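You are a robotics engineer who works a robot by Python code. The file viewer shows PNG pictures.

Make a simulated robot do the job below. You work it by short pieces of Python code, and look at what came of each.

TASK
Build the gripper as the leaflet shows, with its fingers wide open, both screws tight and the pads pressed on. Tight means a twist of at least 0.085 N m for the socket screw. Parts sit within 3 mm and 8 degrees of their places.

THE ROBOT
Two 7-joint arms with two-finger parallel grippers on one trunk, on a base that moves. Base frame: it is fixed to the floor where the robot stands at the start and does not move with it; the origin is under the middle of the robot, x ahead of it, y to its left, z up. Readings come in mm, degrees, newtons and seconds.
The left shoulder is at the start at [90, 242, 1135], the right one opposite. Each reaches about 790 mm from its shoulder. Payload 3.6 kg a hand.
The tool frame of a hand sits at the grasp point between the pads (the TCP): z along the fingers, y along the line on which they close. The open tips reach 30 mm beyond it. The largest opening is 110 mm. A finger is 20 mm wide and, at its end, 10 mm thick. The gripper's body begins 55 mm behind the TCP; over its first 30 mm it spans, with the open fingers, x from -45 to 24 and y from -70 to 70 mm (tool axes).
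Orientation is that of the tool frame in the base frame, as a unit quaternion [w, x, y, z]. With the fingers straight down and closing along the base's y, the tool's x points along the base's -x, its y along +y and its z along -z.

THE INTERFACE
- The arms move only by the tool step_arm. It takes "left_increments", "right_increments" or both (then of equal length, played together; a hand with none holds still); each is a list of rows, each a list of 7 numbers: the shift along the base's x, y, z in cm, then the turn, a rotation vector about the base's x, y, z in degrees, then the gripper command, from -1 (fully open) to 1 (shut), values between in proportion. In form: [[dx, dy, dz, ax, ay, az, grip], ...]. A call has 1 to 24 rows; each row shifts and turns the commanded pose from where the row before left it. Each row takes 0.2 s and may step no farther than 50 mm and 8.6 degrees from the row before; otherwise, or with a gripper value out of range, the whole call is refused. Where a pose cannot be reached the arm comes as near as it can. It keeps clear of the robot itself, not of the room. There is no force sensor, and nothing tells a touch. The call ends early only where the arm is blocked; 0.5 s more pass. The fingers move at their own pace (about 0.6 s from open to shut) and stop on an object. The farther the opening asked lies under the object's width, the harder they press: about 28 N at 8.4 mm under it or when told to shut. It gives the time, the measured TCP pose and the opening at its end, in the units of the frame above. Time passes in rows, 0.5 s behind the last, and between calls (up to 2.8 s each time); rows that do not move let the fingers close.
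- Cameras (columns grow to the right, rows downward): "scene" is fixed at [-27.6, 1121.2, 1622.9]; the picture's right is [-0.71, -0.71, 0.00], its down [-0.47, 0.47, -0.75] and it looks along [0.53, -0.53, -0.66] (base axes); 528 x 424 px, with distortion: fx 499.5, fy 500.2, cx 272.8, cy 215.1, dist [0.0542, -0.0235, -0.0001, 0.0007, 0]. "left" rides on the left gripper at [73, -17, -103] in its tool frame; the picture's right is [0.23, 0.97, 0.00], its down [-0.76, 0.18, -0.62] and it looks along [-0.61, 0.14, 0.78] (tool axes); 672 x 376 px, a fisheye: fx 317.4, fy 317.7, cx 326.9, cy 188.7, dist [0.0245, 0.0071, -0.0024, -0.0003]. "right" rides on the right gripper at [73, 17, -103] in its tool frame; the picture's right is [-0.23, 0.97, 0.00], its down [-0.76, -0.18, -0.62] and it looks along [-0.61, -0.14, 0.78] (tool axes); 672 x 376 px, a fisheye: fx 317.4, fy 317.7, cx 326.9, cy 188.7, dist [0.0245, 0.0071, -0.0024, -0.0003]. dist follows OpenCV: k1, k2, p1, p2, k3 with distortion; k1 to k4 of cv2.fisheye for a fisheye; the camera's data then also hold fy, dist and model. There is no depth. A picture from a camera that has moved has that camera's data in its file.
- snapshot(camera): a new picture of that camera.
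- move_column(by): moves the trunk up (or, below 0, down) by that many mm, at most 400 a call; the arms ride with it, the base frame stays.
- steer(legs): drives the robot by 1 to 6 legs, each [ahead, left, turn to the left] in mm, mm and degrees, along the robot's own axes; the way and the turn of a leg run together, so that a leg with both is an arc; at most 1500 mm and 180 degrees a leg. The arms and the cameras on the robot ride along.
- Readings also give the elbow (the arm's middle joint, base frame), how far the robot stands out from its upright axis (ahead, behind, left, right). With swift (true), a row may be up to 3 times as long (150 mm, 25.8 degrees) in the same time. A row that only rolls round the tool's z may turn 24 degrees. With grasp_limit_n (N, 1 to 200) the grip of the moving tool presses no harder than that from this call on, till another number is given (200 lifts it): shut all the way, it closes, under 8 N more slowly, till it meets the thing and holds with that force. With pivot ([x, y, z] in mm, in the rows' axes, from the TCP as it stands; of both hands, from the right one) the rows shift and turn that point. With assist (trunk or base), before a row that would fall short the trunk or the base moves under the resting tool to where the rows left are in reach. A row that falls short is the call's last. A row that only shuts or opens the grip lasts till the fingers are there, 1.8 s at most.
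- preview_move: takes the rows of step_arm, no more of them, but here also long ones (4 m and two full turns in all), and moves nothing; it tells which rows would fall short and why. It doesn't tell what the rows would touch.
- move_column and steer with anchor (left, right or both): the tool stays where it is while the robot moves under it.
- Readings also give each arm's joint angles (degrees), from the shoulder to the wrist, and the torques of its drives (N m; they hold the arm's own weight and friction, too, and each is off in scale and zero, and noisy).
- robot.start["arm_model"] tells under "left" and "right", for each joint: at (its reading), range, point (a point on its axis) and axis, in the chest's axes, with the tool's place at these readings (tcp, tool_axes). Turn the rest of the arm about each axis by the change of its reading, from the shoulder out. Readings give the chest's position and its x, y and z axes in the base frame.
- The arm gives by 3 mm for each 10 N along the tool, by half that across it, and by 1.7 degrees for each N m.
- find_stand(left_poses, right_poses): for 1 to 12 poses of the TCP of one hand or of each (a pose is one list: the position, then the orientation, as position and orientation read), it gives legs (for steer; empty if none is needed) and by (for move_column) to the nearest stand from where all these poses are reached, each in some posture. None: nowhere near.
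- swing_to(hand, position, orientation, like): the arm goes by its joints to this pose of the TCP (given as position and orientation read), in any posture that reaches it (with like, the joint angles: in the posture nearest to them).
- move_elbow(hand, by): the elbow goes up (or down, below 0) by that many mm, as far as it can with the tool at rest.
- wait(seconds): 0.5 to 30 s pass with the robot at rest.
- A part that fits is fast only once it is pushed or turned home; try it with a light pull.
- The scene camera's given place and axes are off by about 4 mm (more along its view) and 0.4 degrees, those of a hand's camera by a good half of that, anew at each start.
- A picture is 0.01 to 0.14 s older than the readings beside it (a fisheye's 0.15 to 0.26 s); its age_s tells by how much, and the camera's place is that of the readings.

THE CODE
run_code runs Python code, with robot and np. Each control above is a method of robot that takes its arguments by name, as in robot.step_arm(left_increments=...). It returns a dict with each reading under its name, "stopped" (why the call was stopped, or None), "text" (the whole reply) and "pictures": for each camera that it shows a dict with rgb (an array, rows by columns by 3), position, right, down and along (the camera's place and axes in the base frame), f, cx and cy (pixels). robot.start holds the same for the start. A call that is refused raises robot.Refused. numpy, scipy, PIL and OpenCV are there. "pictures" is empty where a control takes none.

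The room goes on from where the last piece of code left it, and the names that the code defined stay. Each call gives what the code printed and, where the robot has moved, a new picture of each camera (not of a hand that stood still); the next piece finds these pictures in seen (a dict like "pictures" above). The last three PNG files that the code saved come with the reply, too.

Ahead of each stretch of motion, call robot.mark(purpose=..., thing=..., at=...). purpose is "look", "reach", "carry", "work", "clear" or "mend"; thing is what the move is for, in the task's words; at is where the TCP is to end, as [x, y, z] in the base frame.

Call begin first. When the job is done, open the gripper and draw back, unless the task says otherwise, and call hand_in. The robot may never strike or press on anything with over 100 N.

Request:
begin()

```text
The code runs in /workdir/runs/start0.
t: 0.0
left_position: [299.2, 457.9, 1140.7]
left_orientation: [0.0, 0.0, 1.0, 0.0]
left_opening: 110.0
left_joint angles: [39.4, 136.3, -20.6, 118.0, 163.9, -101.8, 37.4]
left_joint torques: [1.41, 9.2, 5.15, -3.13, 0.07, 0.03, -0.03]
left_elbow: [12.0, 462.6, 1339.9]
right_position: [407.9, 47.2, 1191.6]
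right_orientation: [-0.002, 0.0, 1.0, 0.0]
right_opening: 110.0
right_joint angles: [141.3, 2.6, -92.8, 80.0, -90.1, 118.0, -141.2]
right_joint torques: [13.67, 4.83, 5.3, -5.25, 0.16, 0.01, 0.0]
right_elbow: [328.9, -226.1, 1335.7]
trunk travel left (down, up): [-252.0, 511.0]
robot x, y, heading: [0.6, -0.7, -0.1]
stands out: [467.0, 278.0, 536.0, 301.0]
chest position: [71.5, -0.0, 1137.2]
chest axes: [[0.9809, 0.0, -0.1947], [0.0, 1.0, -0.0002], [0.1947, 0.0002, 0.9809]]
at 0 s; pictures: scene, right, left
```

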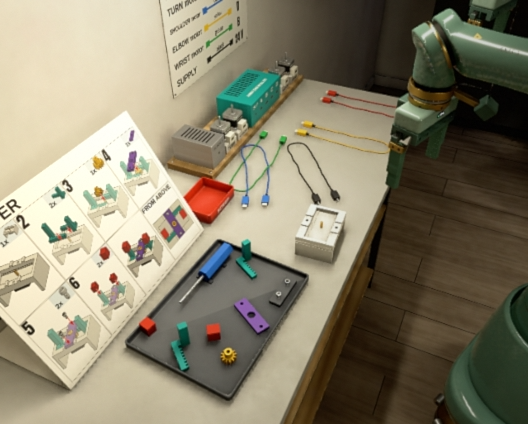

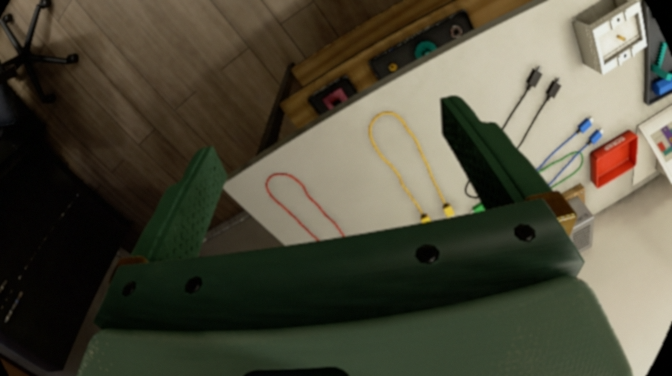

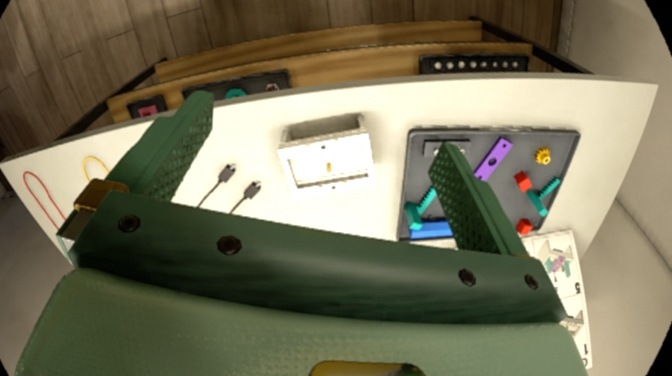

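```python
import cv2, json
from PIL import Image
print(robot.start.keys())
for k,v in robot.start['pictures'].items():
    print(k,{a:(b if a!='rgb' else b.shape) for a,b in v.items()})
print(robot.start['arm_model'])
S=robot.start['pictures']
def crop(img,x0,y0,x1,y1,s,name):
    c=img[y0:y1,x0:x1]
    c=cv2.resize(c,None,fx=s,fy=s,interpolation=cv2.INTER_CUBIC)
    Image.fromarray(c).save(name)
crop(S['scene']['rgb'],0,100,220,400,4,'a.png')
crop(S['scene']['rgb'],110,180,370,410,4,'b.png')
crop(S['left']['rgb'],260,90,620,300,4,'c.png')
```

```text
dict_keys(['stopped', 'text', 't', 'left_position', 'left_orientation', 'left_opening', 'left_joint angles', 'left_joint torques', 'left_elbow', 'right_position', 'right_orientation', 'right_opening', 'right_joint angles', 'right_joint torques', 'right_elbow', 'trunk travel left (down, up)', 'robot x, y, heading', 'stands out', 'chest position', 'chest axes', 'pictures', 'arm_model'])
scene {'position': array([ -27.6, 1121.2, 1622.9]), 'right': array([-0.7066, -0.7076,  0.    ]), 'down': array([-0.4693,  0.4686, -0.7484]), 'along': array([ 0.5296, -0.5288, -0.6632]), 'f': 499.5, 'cx': 272.8, 'cy': 215.1, 'fy': 500.2, 'dist': array([ 0.0542, -0.0235, -0.0001,  0.0007,  0.    ]), 'model': 'radial', 'age_s': 0.11, 'rgb': (424, 528, 3)}
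right {'position': array([ 336.3,   65. , 1295.7]), 'right': array([2.277e-01, 9.738e-01, 4.000e-04]), 'down': array([ 0.7619, -0.1785,  0.6227]), 'along': array([ 0.6064, -0.1415, -0.7825]), 'f': 317.4, 'cx': 326.9, 'cy': 188.7, 'fy': 317.7, 'dist': array([ 0.0245,  0.0071, -0.0024, -0.0003]), 'model': 'fisheye', 'age_s': 0.237, 'rgb': (376, 672, 3)}
left {'position': array([ 226.8,  440.4, 1243.1]), 'right': array([-2.276e-01,  9.737e-01, -9.000e-04]), 'down': array([0.761 , 0.1785, 0.6238]), 'along': array([ 0.6076,  0.1413, -0.7816]), 'f': 317.4, 'cx': 326.9, 'cy': 188.7, 'fy': 317.7, 'dist': array([ 0.0245,  0.0071, -0.0024, -0.0003]), 'model': 'fisheye', 'age_s': 0.195, 'rgb': (376, 672, 3)}
{'left': {'at': [39.44, 136.27, -20.58, 118.04, 163.86, -101.75, 37.38], 'range': [[-66.0, 170.0], [-23.0, 147.0], [-147.0, 147.0], [2.0, 144.0], [-164.0, 164.0], [-164.0, 164.0], [-172.0, 172.0]], 'point': [[19.4, 173.4, 0.2], [19.4, 241.5, 0.2], [-23.5, 306.2, 52.5], [-98.3, 464.5, 186.2], [-6.8, 476.5, 215.1], [187.1, 456.7, 234.2], [197.8, 456.8, 180.2]], 'axis': [[0.0, -1.0, -0.0002], [0.772, -0.0001, 0.6356], [0.4593, -0.6911, -0.558], [0.1399, 0.6766, -0.7229], [-0.9901, 0.1008, -0.0973], [-0.6133, -0.688, 0.388], [-0.1948, -0.0002, 0.9809]], 'slides': [False, False, False, False, False, False, False], 'tcp': [224.1, 456.8, 47.8], 'tool_axes': [[-0.9809, 0.0003, -0.1948], [0.0003, 1.0, 0.0002], [0.1948, 0.0002, -0.9809]]}, 'right': {'at': [141.26, 2.56, -92.84, 80.03, -90.07, 118.01, -141.2], 'range': [[-66.0, 170.0], [-23.0, 147.0], [-147.0, 147.0], [2.0, 144.0], [-164.0, 164.0], [-164.0, 164.0], [-172.0, 172.0]], 'point': [[19.5, -173.9, 0.2], [19.5, -242.0, 0.1], [77.9, -246.1, 73.1], [216.3, -226.8, 243.5], [250.0, -143.3, 278.6], [284.0, 47.6, 305.8], [294.6, 47.7,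 251.9]], 'axis': [[0.0, -1.0, -0.0002], [0.7803, 0.0002, -0.6254], [0.6248, -0.0448, 0.7795], [-0.778, 0.0494, 0.6264], [0.1737, 0.9749, 0.1389], [-0.4352, 0.6754, -0.5953], [0.1938, 0.0007, -0.981]], 'slides': [False, False, False, False, False, False, False], 'tcp': [320.8, 47.8, 119.4], 'tool_axes': [[-0.981, 0.0004, -0.1938], [0.0003, 1.0, 0.0007], [0.1938, 0.0007, -0.981]]}}
at 0 s; pictures: a.png, b.png, c.png
```

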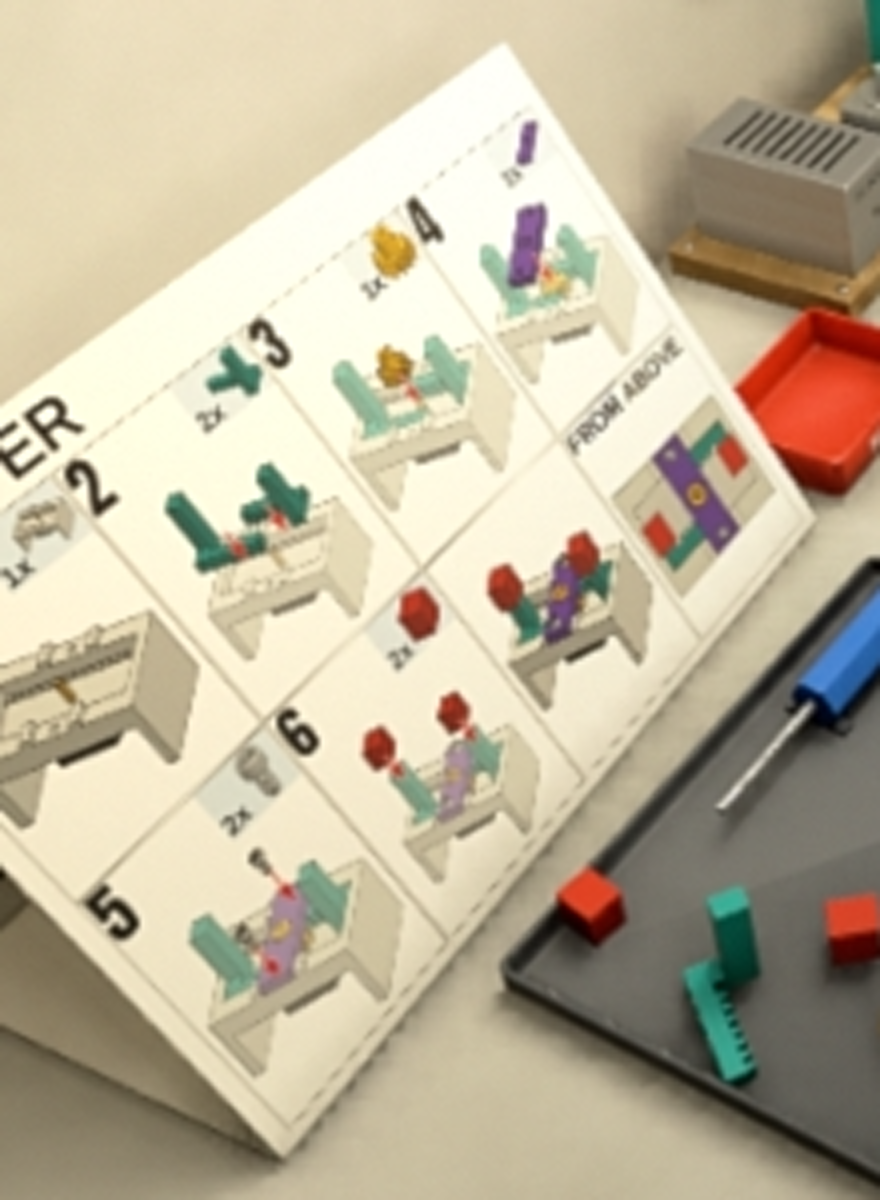

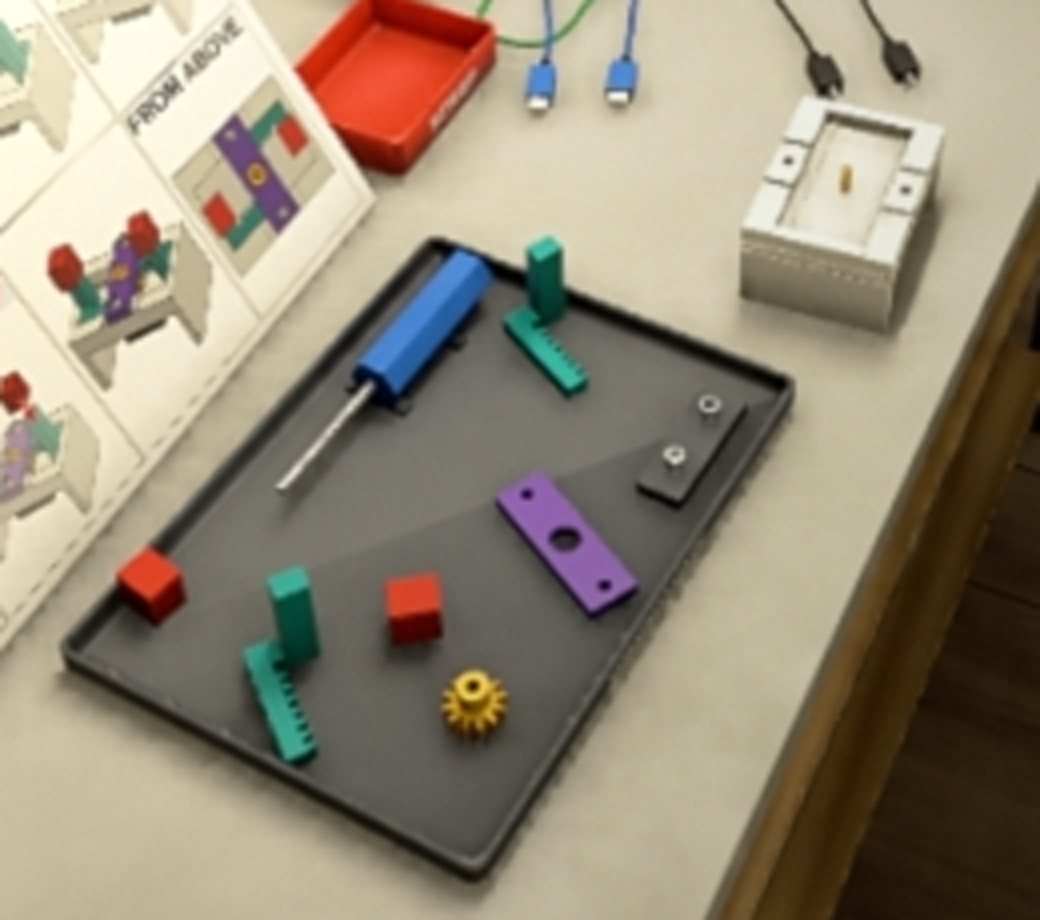

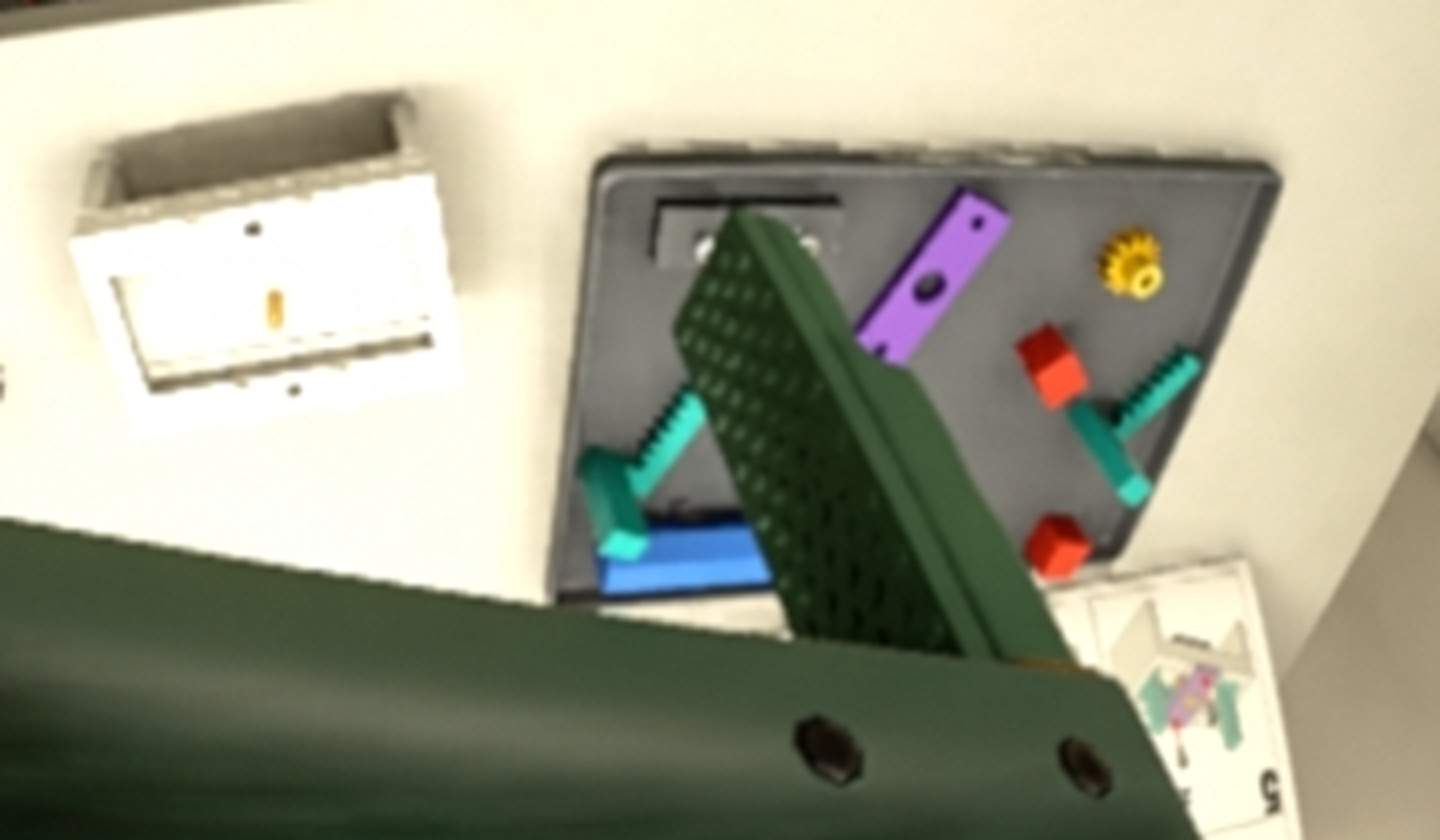

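```python
from scipy.spatial.transform import Rotation as R
from scipy.optimize import least_squares
def snap(cam,n=1):
    ims=[]
    for i in range(n):
        r=robot.snapshot(camera=cam)
        p=r['pictures'][cam]
        ims.append(p['rgb'].astype(np.float32))
    p=dict(p); p['f32']=np.mean(ims,0); p['rgb']=np.clip(p['f32']+0.5,0,255).astype(np.uint8)
    p['reading']={k:v for k,v in r.items() if k not in('pictures',)}
    return p
def camR(p): return np.array([p['right'],p['down'],p['along']],float)
def proj(p,X):
    X=np.atleast_2d(np.asarray(X,float))
    c=(X-p['position'])@camR(p).T
    d=p['dist']
    if p['model']=='fisheye':
        r=np.hypot(c[:,0],c[:,1]); th=np.arctan2(r,c[:,2])
        td=th*(1+d[0]*th**2+d[1]*th**4+d[2]*th**6+d[3]*th**8)
        s=td/np.maximum(r,1e-9)
        x=c[:,0]*s;y=c[:,1]*s
    else:
        a=c[:,0]/c[:,2];b=c[:,1]/c[:,2];r2=a*a+b*b
        k=1+d[0]*r2+d[1]*r2**2+d[4]*r2**3
        x=a*k+2*d[2]*a*b+d[3]*(r2+2*a*a); y=b*k+d[2]*(r2+2*b*b)+2*d[3]*a*b
    return np.stack([p['f']*x+p['cx'],p['fy']*y+p['cy']],1)
def ray(p,uv):
    uv=np.atleast_2d(np.asarray(uv,float))
    K=np.array([[p['f'],0,p['cx']],[0,p['fy'],p['cy']],[0,0,1]])
    d=np.array(p['dist'],float)
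    if p['model']=='fisheye':
        x=(uv[:,0]-p['cx'])/p['f'];y=(uv[:,1]-p['cy'])/p['fy']
        td=np.hypot(x,y);th=td.copy()
        for i in range(20):
            th=td/(1+d[0]*th**2+d[1]*th**4+d[2]*th**6+d[3]*th**8)
        s=np.sin(th)/np.maximum(td,1e-9)
        c=np.stack([x*s,y*s,np.cos(th)],1)
    else:
        n=cv2.undistortPoints(uv.reshape(-1,1,2),K,d).reshape(-1,2)
        c=np.c_[n,np.ones(len(n))]
    v=c@camR(p); return v/np.linalg.norm(v,axis=1,keepdims=True)
def onz(p,uv,z):
    v=ray(p,uv); t=(z-p['position'][2])/v[:,2]
    return np.squeeze(p['position']+v*t[:,None])
def tri(obs):
    A=np.zeros((3,3));b=np.zeros(3)
    for p,uv in obs:
        v=ray(p,uv)[0];M=np.eye(3)-np.outer(v,v);A+=M;b+=M@p['position']
    X=np.linalg.solve(A,b)
    return X,[np.round(proj(p,X)[0]-uv,1) for p,uv in obs]
np.set_printoptions(precision=2,suppress=True,linewidth=150)
sc0=snap('scene',12); l0=snap('left',8); r0=snap('right',8)
print(sc0['reading']['t'] if 't' in sc0['reading'] else sc0['reading'])
def cropg(p,x0,y0,x1,y1,s,name,grid=10,pts=None,gain=1.0):
    img=p['f32'] if 'f32' in p else p['rgb'].astype(np.float32)
    c=cv2.resize(img[y0:y1,x0:x1],None,fx=s,fy=s,interpolation=cv2.INTER_CUBIC)
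    c=np.ascontiguousarray(np.clip(c*gain,0,255).astype(np.uint8))
    if grid:
        for x in range((x0//grid+1)*grid,x1,grid):
            X=int((x-x0+.5)*s); cv2.line(c,(X,0),(X,8),(0,255,255),1); 
            if (x//grid)%2==0: cv2.putText(c,str(x),(X-12,22),0,.4,(255,0,255),1)
        for y in range((y0//grid+1)*grid,y1,grid):
            Y=int((y-y0+.5)*s); cv2.line(c,(0,Y),(8,Y),(0,255,255),1)
            if (y//grid)%2==0: cv2.putText(c,str(y),(10,Y+4),0,.4,(255,0,255),1)
    if pts is not None:
        for u,v in pts:
            cv2.drawMarker(c,(int(round((u-x0+.5)*s-.5)),int(round((v-y0+.5)*s-.5))),(255,0,255),cv2.MARKER_CROSS,9,1)
    Image.fromarray(c).save(name); return c
cropg(sc0,280,190,360,275,12,'a.png')
cropg(sc0,120,230,320,405,6,'b.png')
cropg(l0,265,100,385,205,9,'c.png');
```

```text
{'stopped': None, 'text': 'taken', 'taken': ''}
at 0 s; pictures: a.png, b.png, c.png
```

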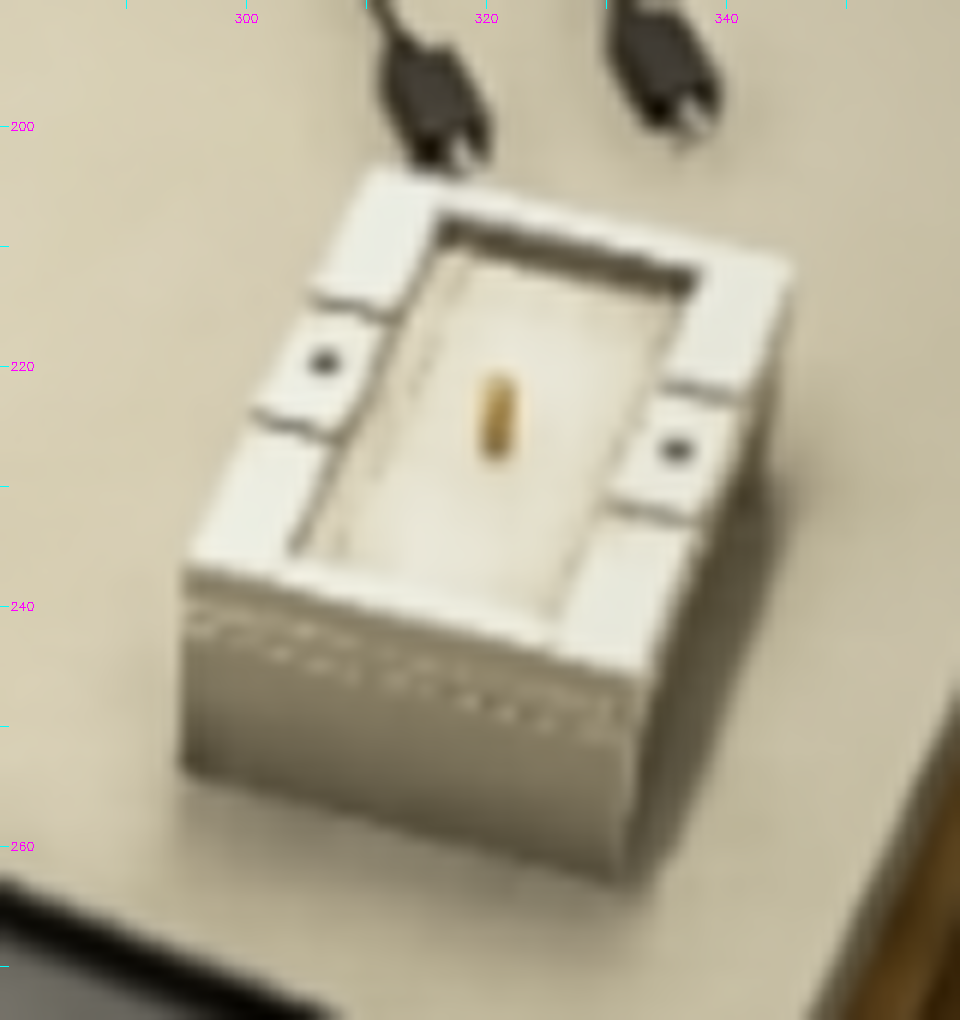

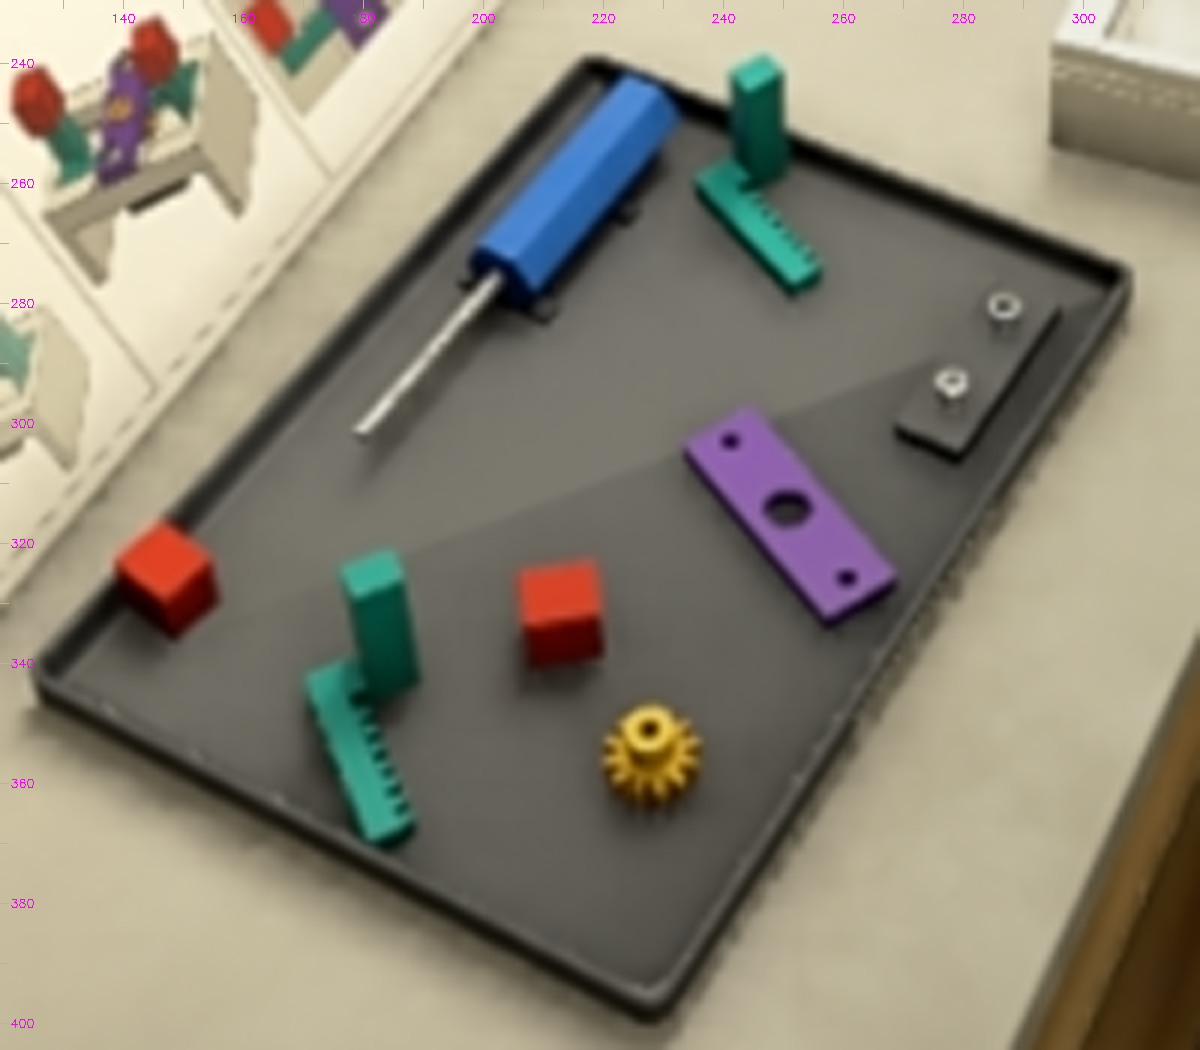

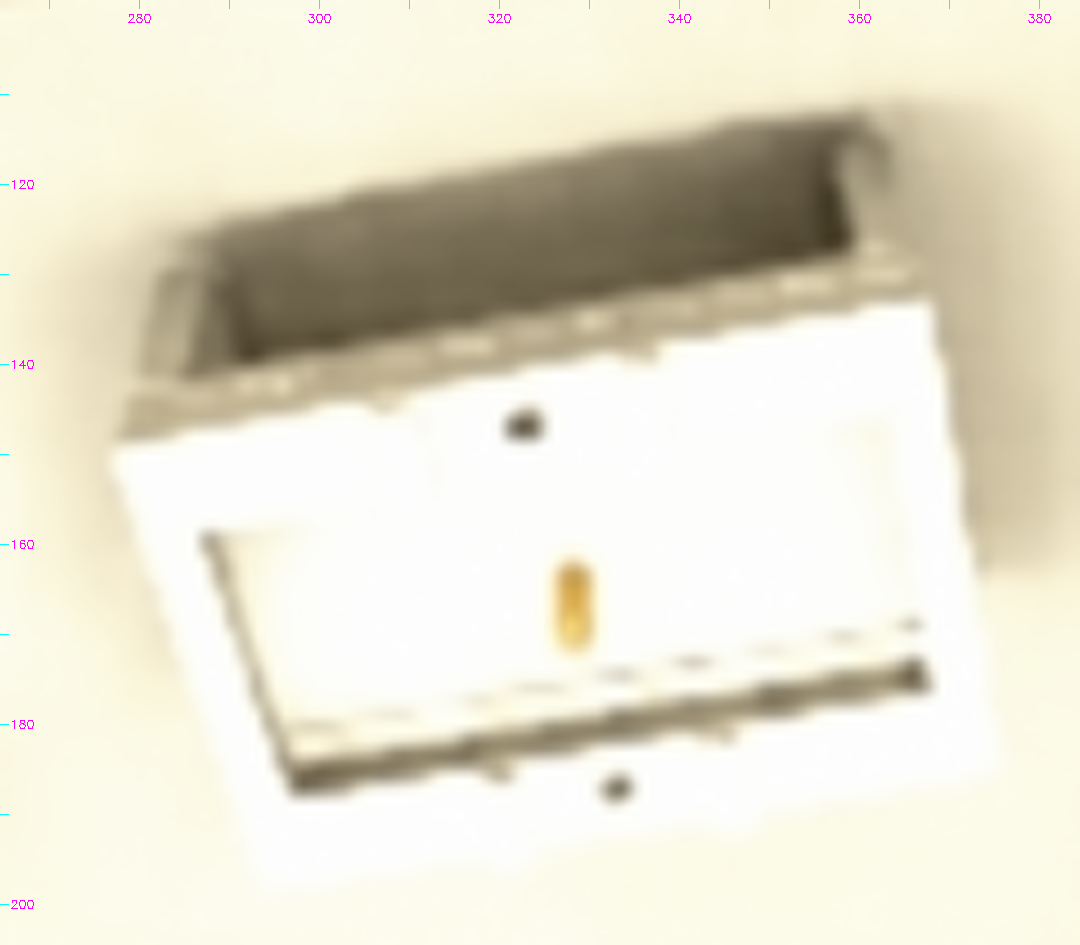

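```python
cropg(l0,395,115,595,255,6,'a.png')
cropg(r0,560,0,672,110,8,'b.png')
# leaflet homography
src=np.float32([[126,111],[203.5,229],[71,389],[-62,243]])
cropg(sc0,100,110,210,260,8,'c.png',grid=0)
for nm,a,b in [('holeR',(335.9,226.9),(322.8,146.8)),('holeF',(306.4,219.7),(333.0,187.1)),('pintop',(321.1,221.6),(328.3,170.5)),('pinbot',(320.8,226.8),(328.3,163.5)),('cornerA',(345.5,211.3),(276.8,149.3)),('cornerB',(333.3,245.8),(368,133))]:
    print(nm,tri([(sc0,a),(l0,b)]))
```

```text
holeR (array([425.36, 481.37, 905.49]), [array([-0.1, -0.2]), array([ 0.1, -0.3])])
holeF (array([484.1 , 508.78, 905.75]), [array([-0.1, -0.1]), array([ 0. , -0.2])])
pintop (array([454.9 , 495.38, 910.8 ]), [array([-0.2, -0.2]), array([ 0.1, -0.5])])
pinbot (array([454.44, 495.27, 895.81]), [array([-0.1, -0.2]), array([ 0.1, -0.3])])
cornerA (array([443.63, 425.87, 903.13]), [array([-0., -0.]), array([ 0., -0.])])
cornerB (array([392.55, 529.68, 907.  ]), [array([-0.3, -0.2]), array([ 0.1, -0.6])])
at 0 s; pictures: a.png, b.png, c.png
```

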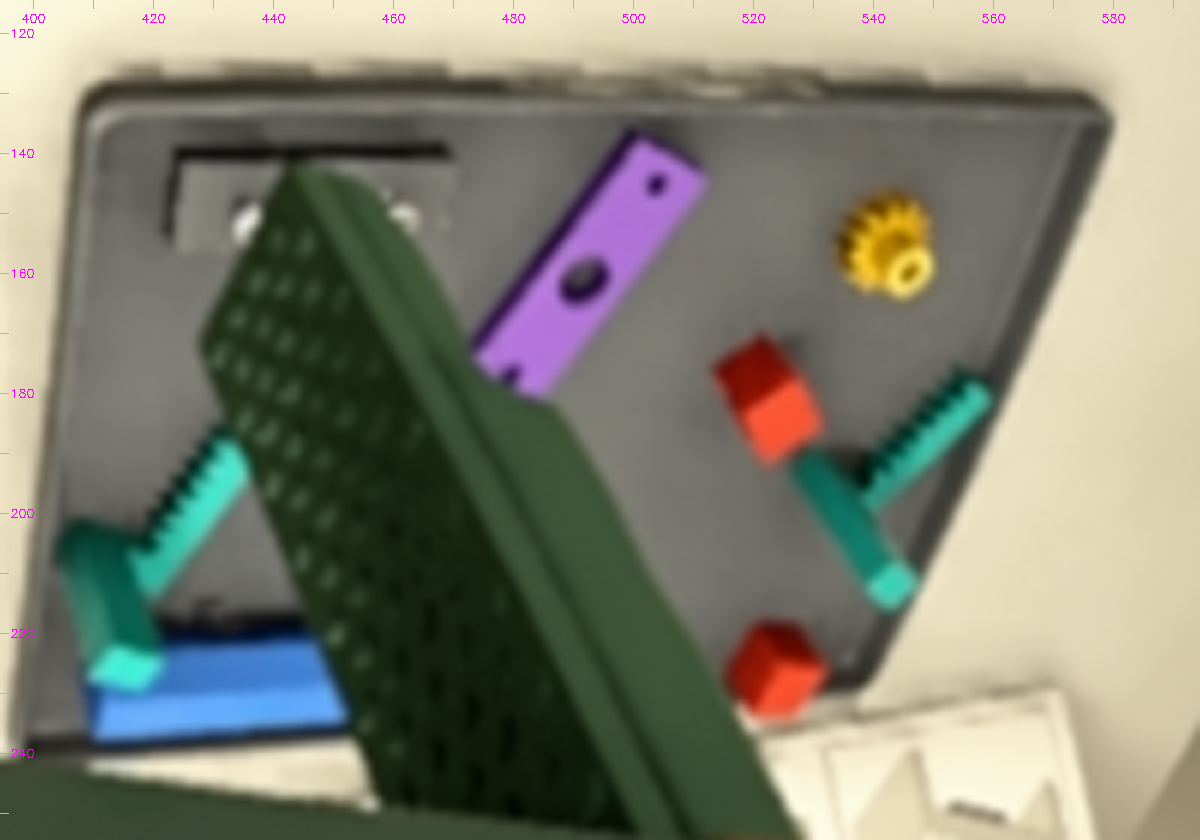

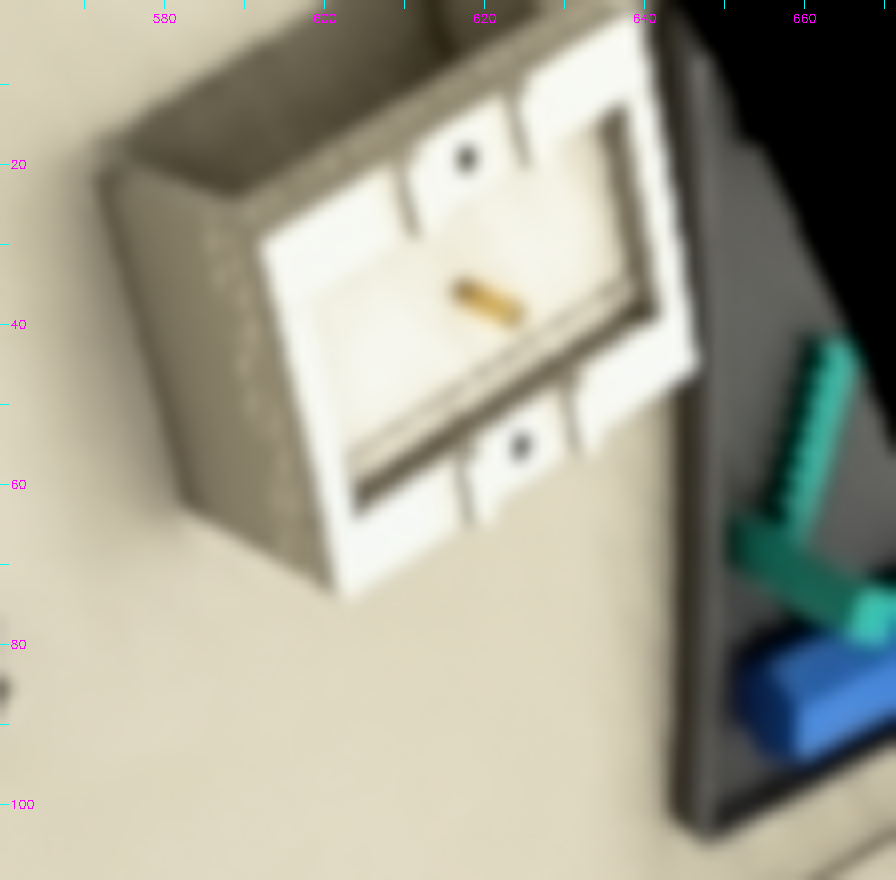

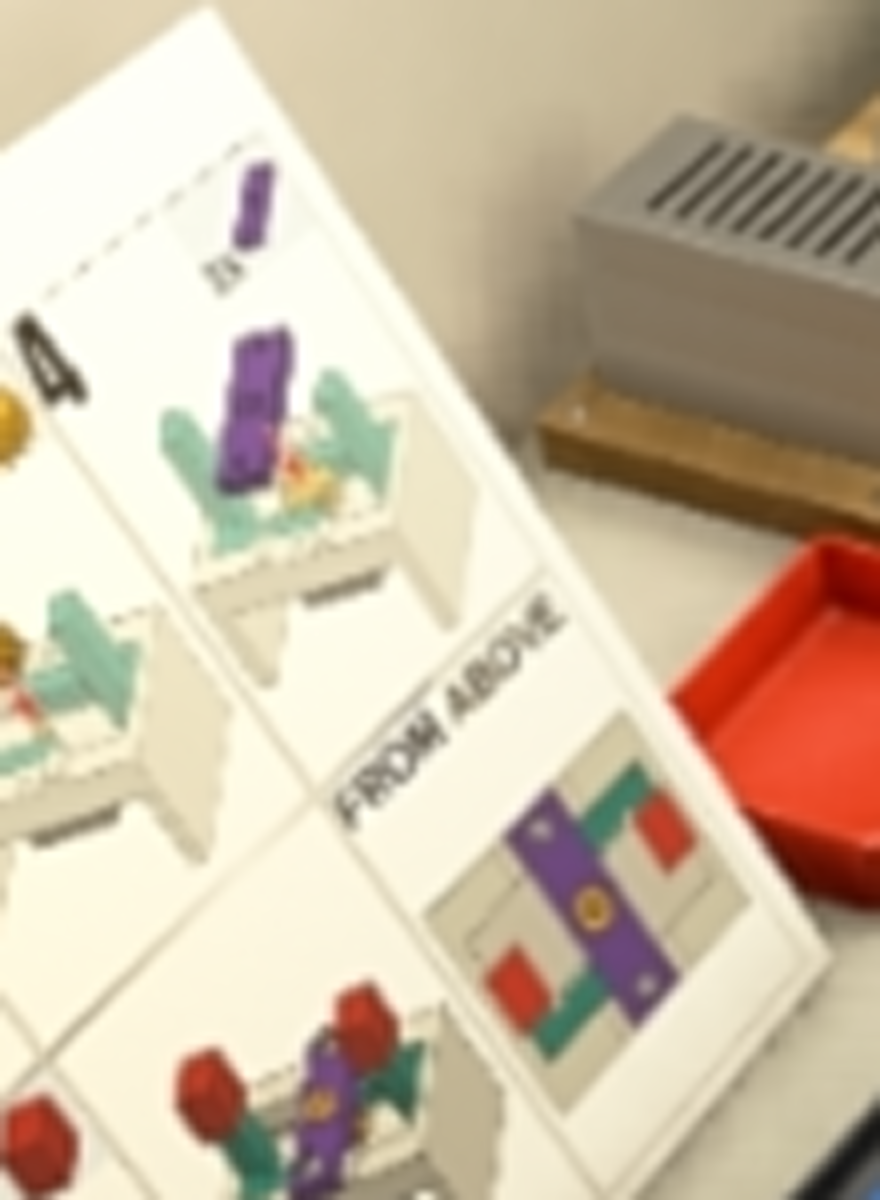

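```python
P={}
for nm,a,b in [('gearTop',(227.7,351),(546,160)),('covHole1',(260.5,325.8),(503.8,145.3)),('covC',(250.7,314.1),(491.8,161)),('covHole2',(241.2,302.9),(479.6,177.3)),
  ('fingA',(245.5,241.7),(415.3,225.8)),('fingB',(181.3,324.7),(543,211.8)),('pad1',(212.7,327.7),(525.2,184.8)),('pad2',(146.6,323.3),(524.5,228.5)),
  ('scr2',(278,293),(461.5,150.8)),('scr1',(286.8,280.3),(436.3,151.8)),('trayc1',(307.5,274.5),(409,130.5)),('trayc2',(228,396.5),(579,133.5)),
  ('hfoot',(331,262.8),(361,112.5)),('leafletBL',(71,389),(571,229.3))]:
    P[nm],e=tri([(sc0,a),(l0,b)]); print(nm,P[nm],e)
for nm,a,b,c in [('holeR',(335.9,226.9),(322.8,146.8),(617.7,19.2)),('holeF',(306.4,219.7),(333.0,187.1),(624.6,55.2))]:
    print(nm,tri([(sc0,a),(l0,b),(r0,c)]),tri([(l0,b),(r0,c)]))
BL=onz(sc0,(71,389),858);BR=onz(sc0,(203.5,229),858);print(BL,BR)
e1=(BR-BL)/np.linalg.norm(BR-BL)
v=ray(sc0,(126.3,110.7))[0]; t=((BR-sc0['position'])@e1)/(v@e1); TR=sc0['position']+t*v; print(TR)
def warp(p,O,ex,ey,w,h,s,gain=1):
    xs=(np.arange(int(w*s))+.5)/s; ys=(np.arange(int(h*s))+.5)/s
    X,Y=np.meshgrid(xs,ys)
    Pts=O+X.reshape(-1,1)*ex+Y.reshape(-1,1)*ey
    uv=proj(p,Pts).astype(np.float32)
    img=p['f32'] if 'f32' in p else p['rgb'].astype(np.float32)
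    o=cv2.remap(img,uv[:,0].reshape(X.shape),uv[:,1].reshape(X.shape),cv2.INTER_CUBIC)
    return np.ascontiguousarray(np.clip(o*gain,0,255).astype(np.uint8))
H=np.linalg.norm(TR-BR);W=np.linalg.norm(BR-BL);e2=(BR-TR)/H
Image.fromarray(warp(sc0,TR-e1*W,e1,e2,W,H,4)).save('a.png');print(W,H)
```

```text
gearTop [372.39 831.06 880.53] [array([-0.1, -0.1]), array([-0. , -0.1])]
covHole1 [377.12 748.84 866.76] [array([-0., -0.]), array([-0.,  0.])]
covC [408.48 743.68 866.77] [array([0.1, 0.1]), array([-0.1,  0.2])]
covHole2 [441.06 738.56 866.94] [array([-0.1, -0.2]), array([ 0. , -0.2])]
fingA [524.8  648.65 909.47] [array([-0.2, -0.4]), array([ 0.1, -0.5])]
fingB [450.57 865.33 911.45] [array([0.1, 0.2]), array([-0.1,  0.3])]
pad1 [425.4  819.56 882.67] [array([0.1, 0.1]), array([-0.1,  0.2])]
pad2 [520.23 895.09 877.27] [array([0.1, 0.2]), array([-0.1,  0.3])]
scr2 [401.37 678.05 876.84] [array([0.3, 0.3]), array([-0.1,  0.6])]
scr1 [413.15 641.99 875.2 ] [array([0.1, 0.1]), array([-0. ,  0.2])]
trayc1 [398.26 595.32 865.16] [array([0.7, 0.7]), array([-0.2,  1.5])]
trayc2 [314.18 880.95 868.17] [array([0.4, 0.4]), array([-0.1,  0.5])]
hfoot [394.1  526.34 851.34] [array([0.4, 0.4]), array([-0.1,  0.9])]
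leafletBL [ 511.13 1050.49  861.88] [array([-0.2, -0.3]), array([ 0. , -0.2])]
holeR (array([424.36, 482.29, 907.61]), [array([ 0. , -0.5]), array([0.9, 0. ]), array([-0.6, -0.2])]) (array([423.82, 481.04, 909.73]), [array([0. , 0.3]), array([-0.1, -0.3])])
holeF (array([482.89, 509.54, 907.63]), [array([ 0.1, -0.3]), array([0.8, 0.1]), array([-0.5, -0.1])]) (array([481.94, 508.17, 909.63]), [array([0. , 0.3]), array([-0.1, -0.2])])
[ 513.14 1050.17  858.  ] [659.63 654.09 858.  ]
[ 797.97  705.25 1119.45]
422.3018048314209 300.18433712196247
at 0 s; pictures: a.png
```

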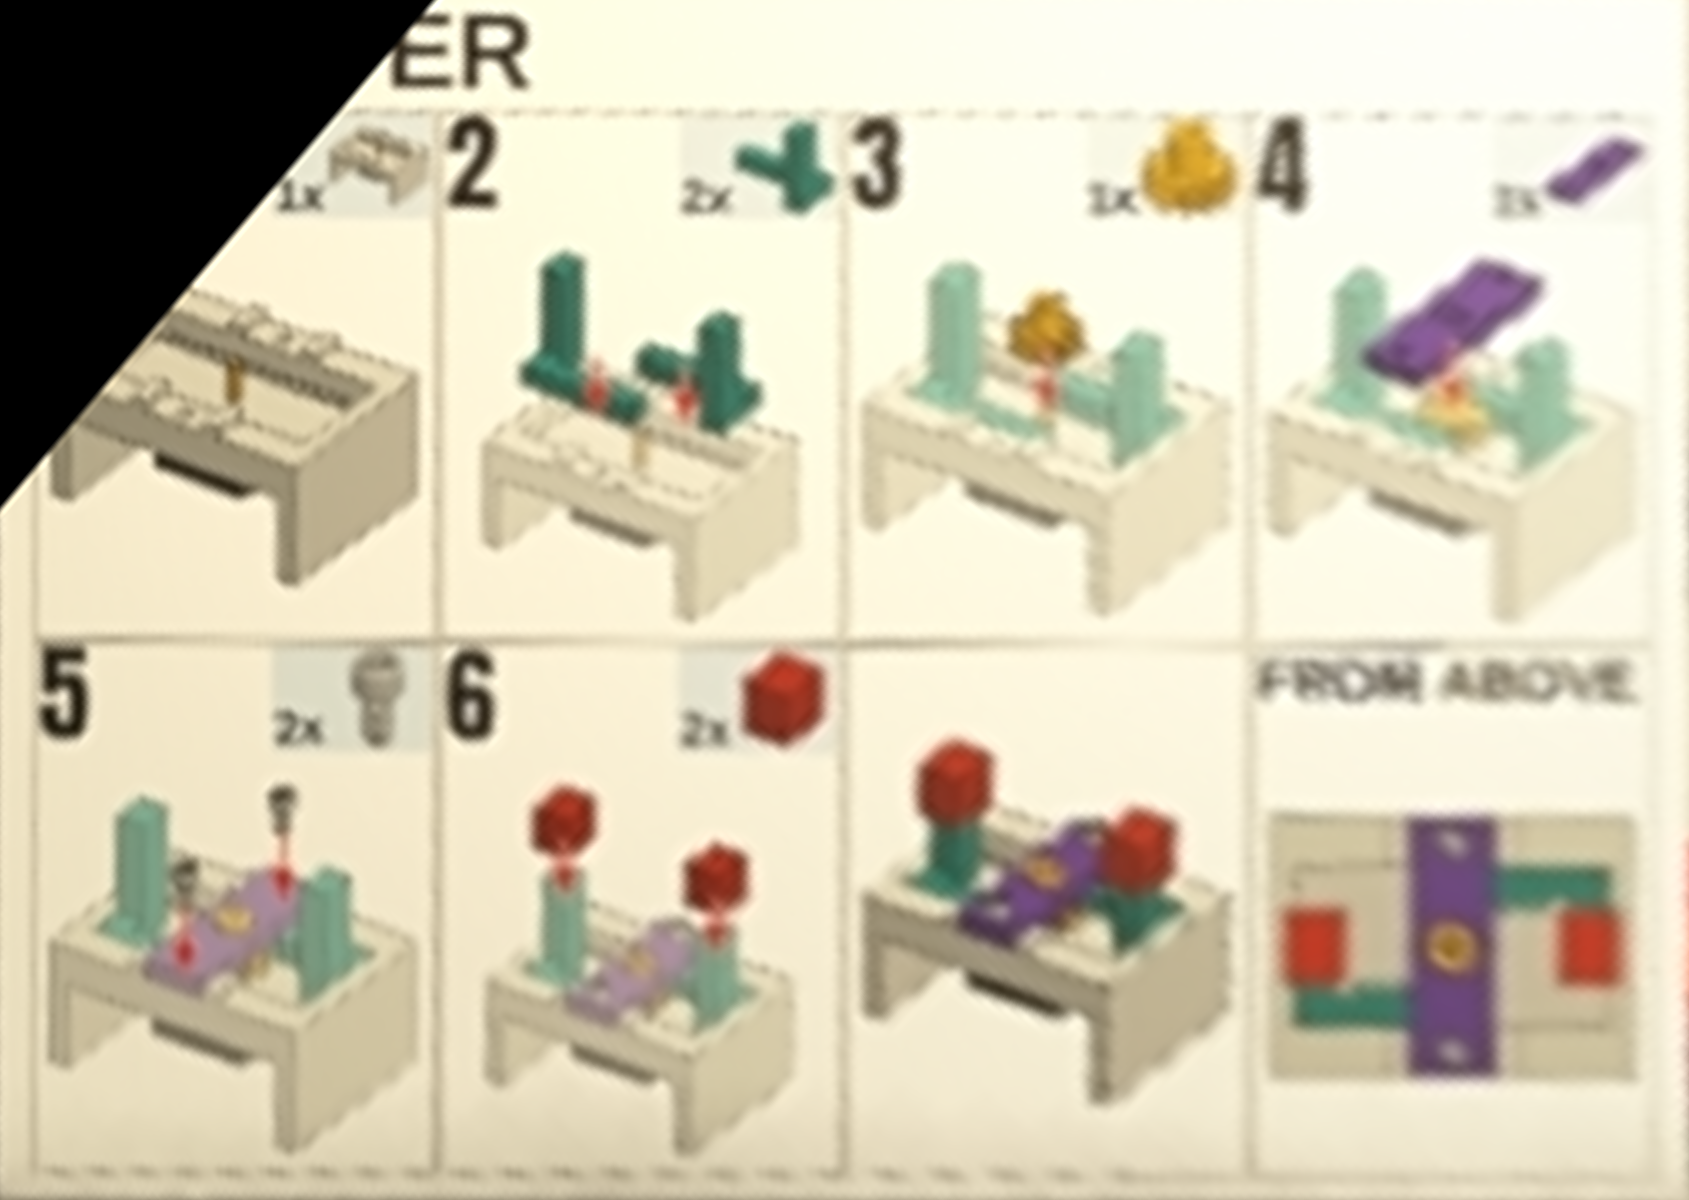

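```python
def ortho(p,cx,cy,z,w,h,s,ang=0,gain=1,grid=10,name=None,pts=None):
    # top view; picture up = direction ang (deg), picture right = ang-90
    a=np.radians(ang); up=np.array([np.cos(a),np.sin(a),0]); rt=np.array([np.sin(a),-np.cos(a),0])
    C=np.array([cx,cy,z],float)
    o=warp(p,C-rt*w/2+up*h/2,rt,-up,w,h,s,gain)
    if grid:
        for k in range(-int(w/2//grid),int(w/2//grid)+1):
            X=int((w/2-k*grid)*s); cv2.line(o,(X,0),(X,8),(255,0,255),1); cv2.putText(o,str(k*grid),(X-10,20),0,.35,(255,0,255),1)
        for k in range(-int(h/2//grid),int(h/2//grid)+1):
            Y=int((h/2-k*grid)*s); cv2.line(o,(0,Y),(8,Y),(255,0,255),1); cv2.putText(o,str(k*grid),(10,Y+4),0,.35,(255,0,255),1)
    if pts is not None:
        for q in pts:
            d=np.array([q[0]-cx,q[1]-cy,0]); cv2.drawMarker(o,(int(round((w/2+d@rt)*s-.5)),int(round((h/2-d@up)*s-.5))),(0,0,255),cv2.MARKER_CROSS,9,1)
    if name: Image.fromarray(o).save(name)
    return o
ortho(sc0,450,600,856,1300,900,1,ang=20,grid=100,name='a.png')
ortho(sc0,450,760,866,360,260,4,ang=20,grid=20,name='b.png')
ortho(sc0,454.7,495.3,905.5,140,110,8,ang=25,grid=10,name='c.png')
print(onz(sc0,[(283,423),(386,190)],856), onz(l0,[(657,84),(330,88),(100,128)],856))
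```

```text
[[226.51 845.02 856.  ]
 [454.61 248.54 856.  ]] [[ 163.13 1026.02  856.  ]
 [ 366.74  476.81  856.  ]
 [ 489.89  130.43  856.  ]]
at 0 s; pictures: a.png, b.png, c.png
```

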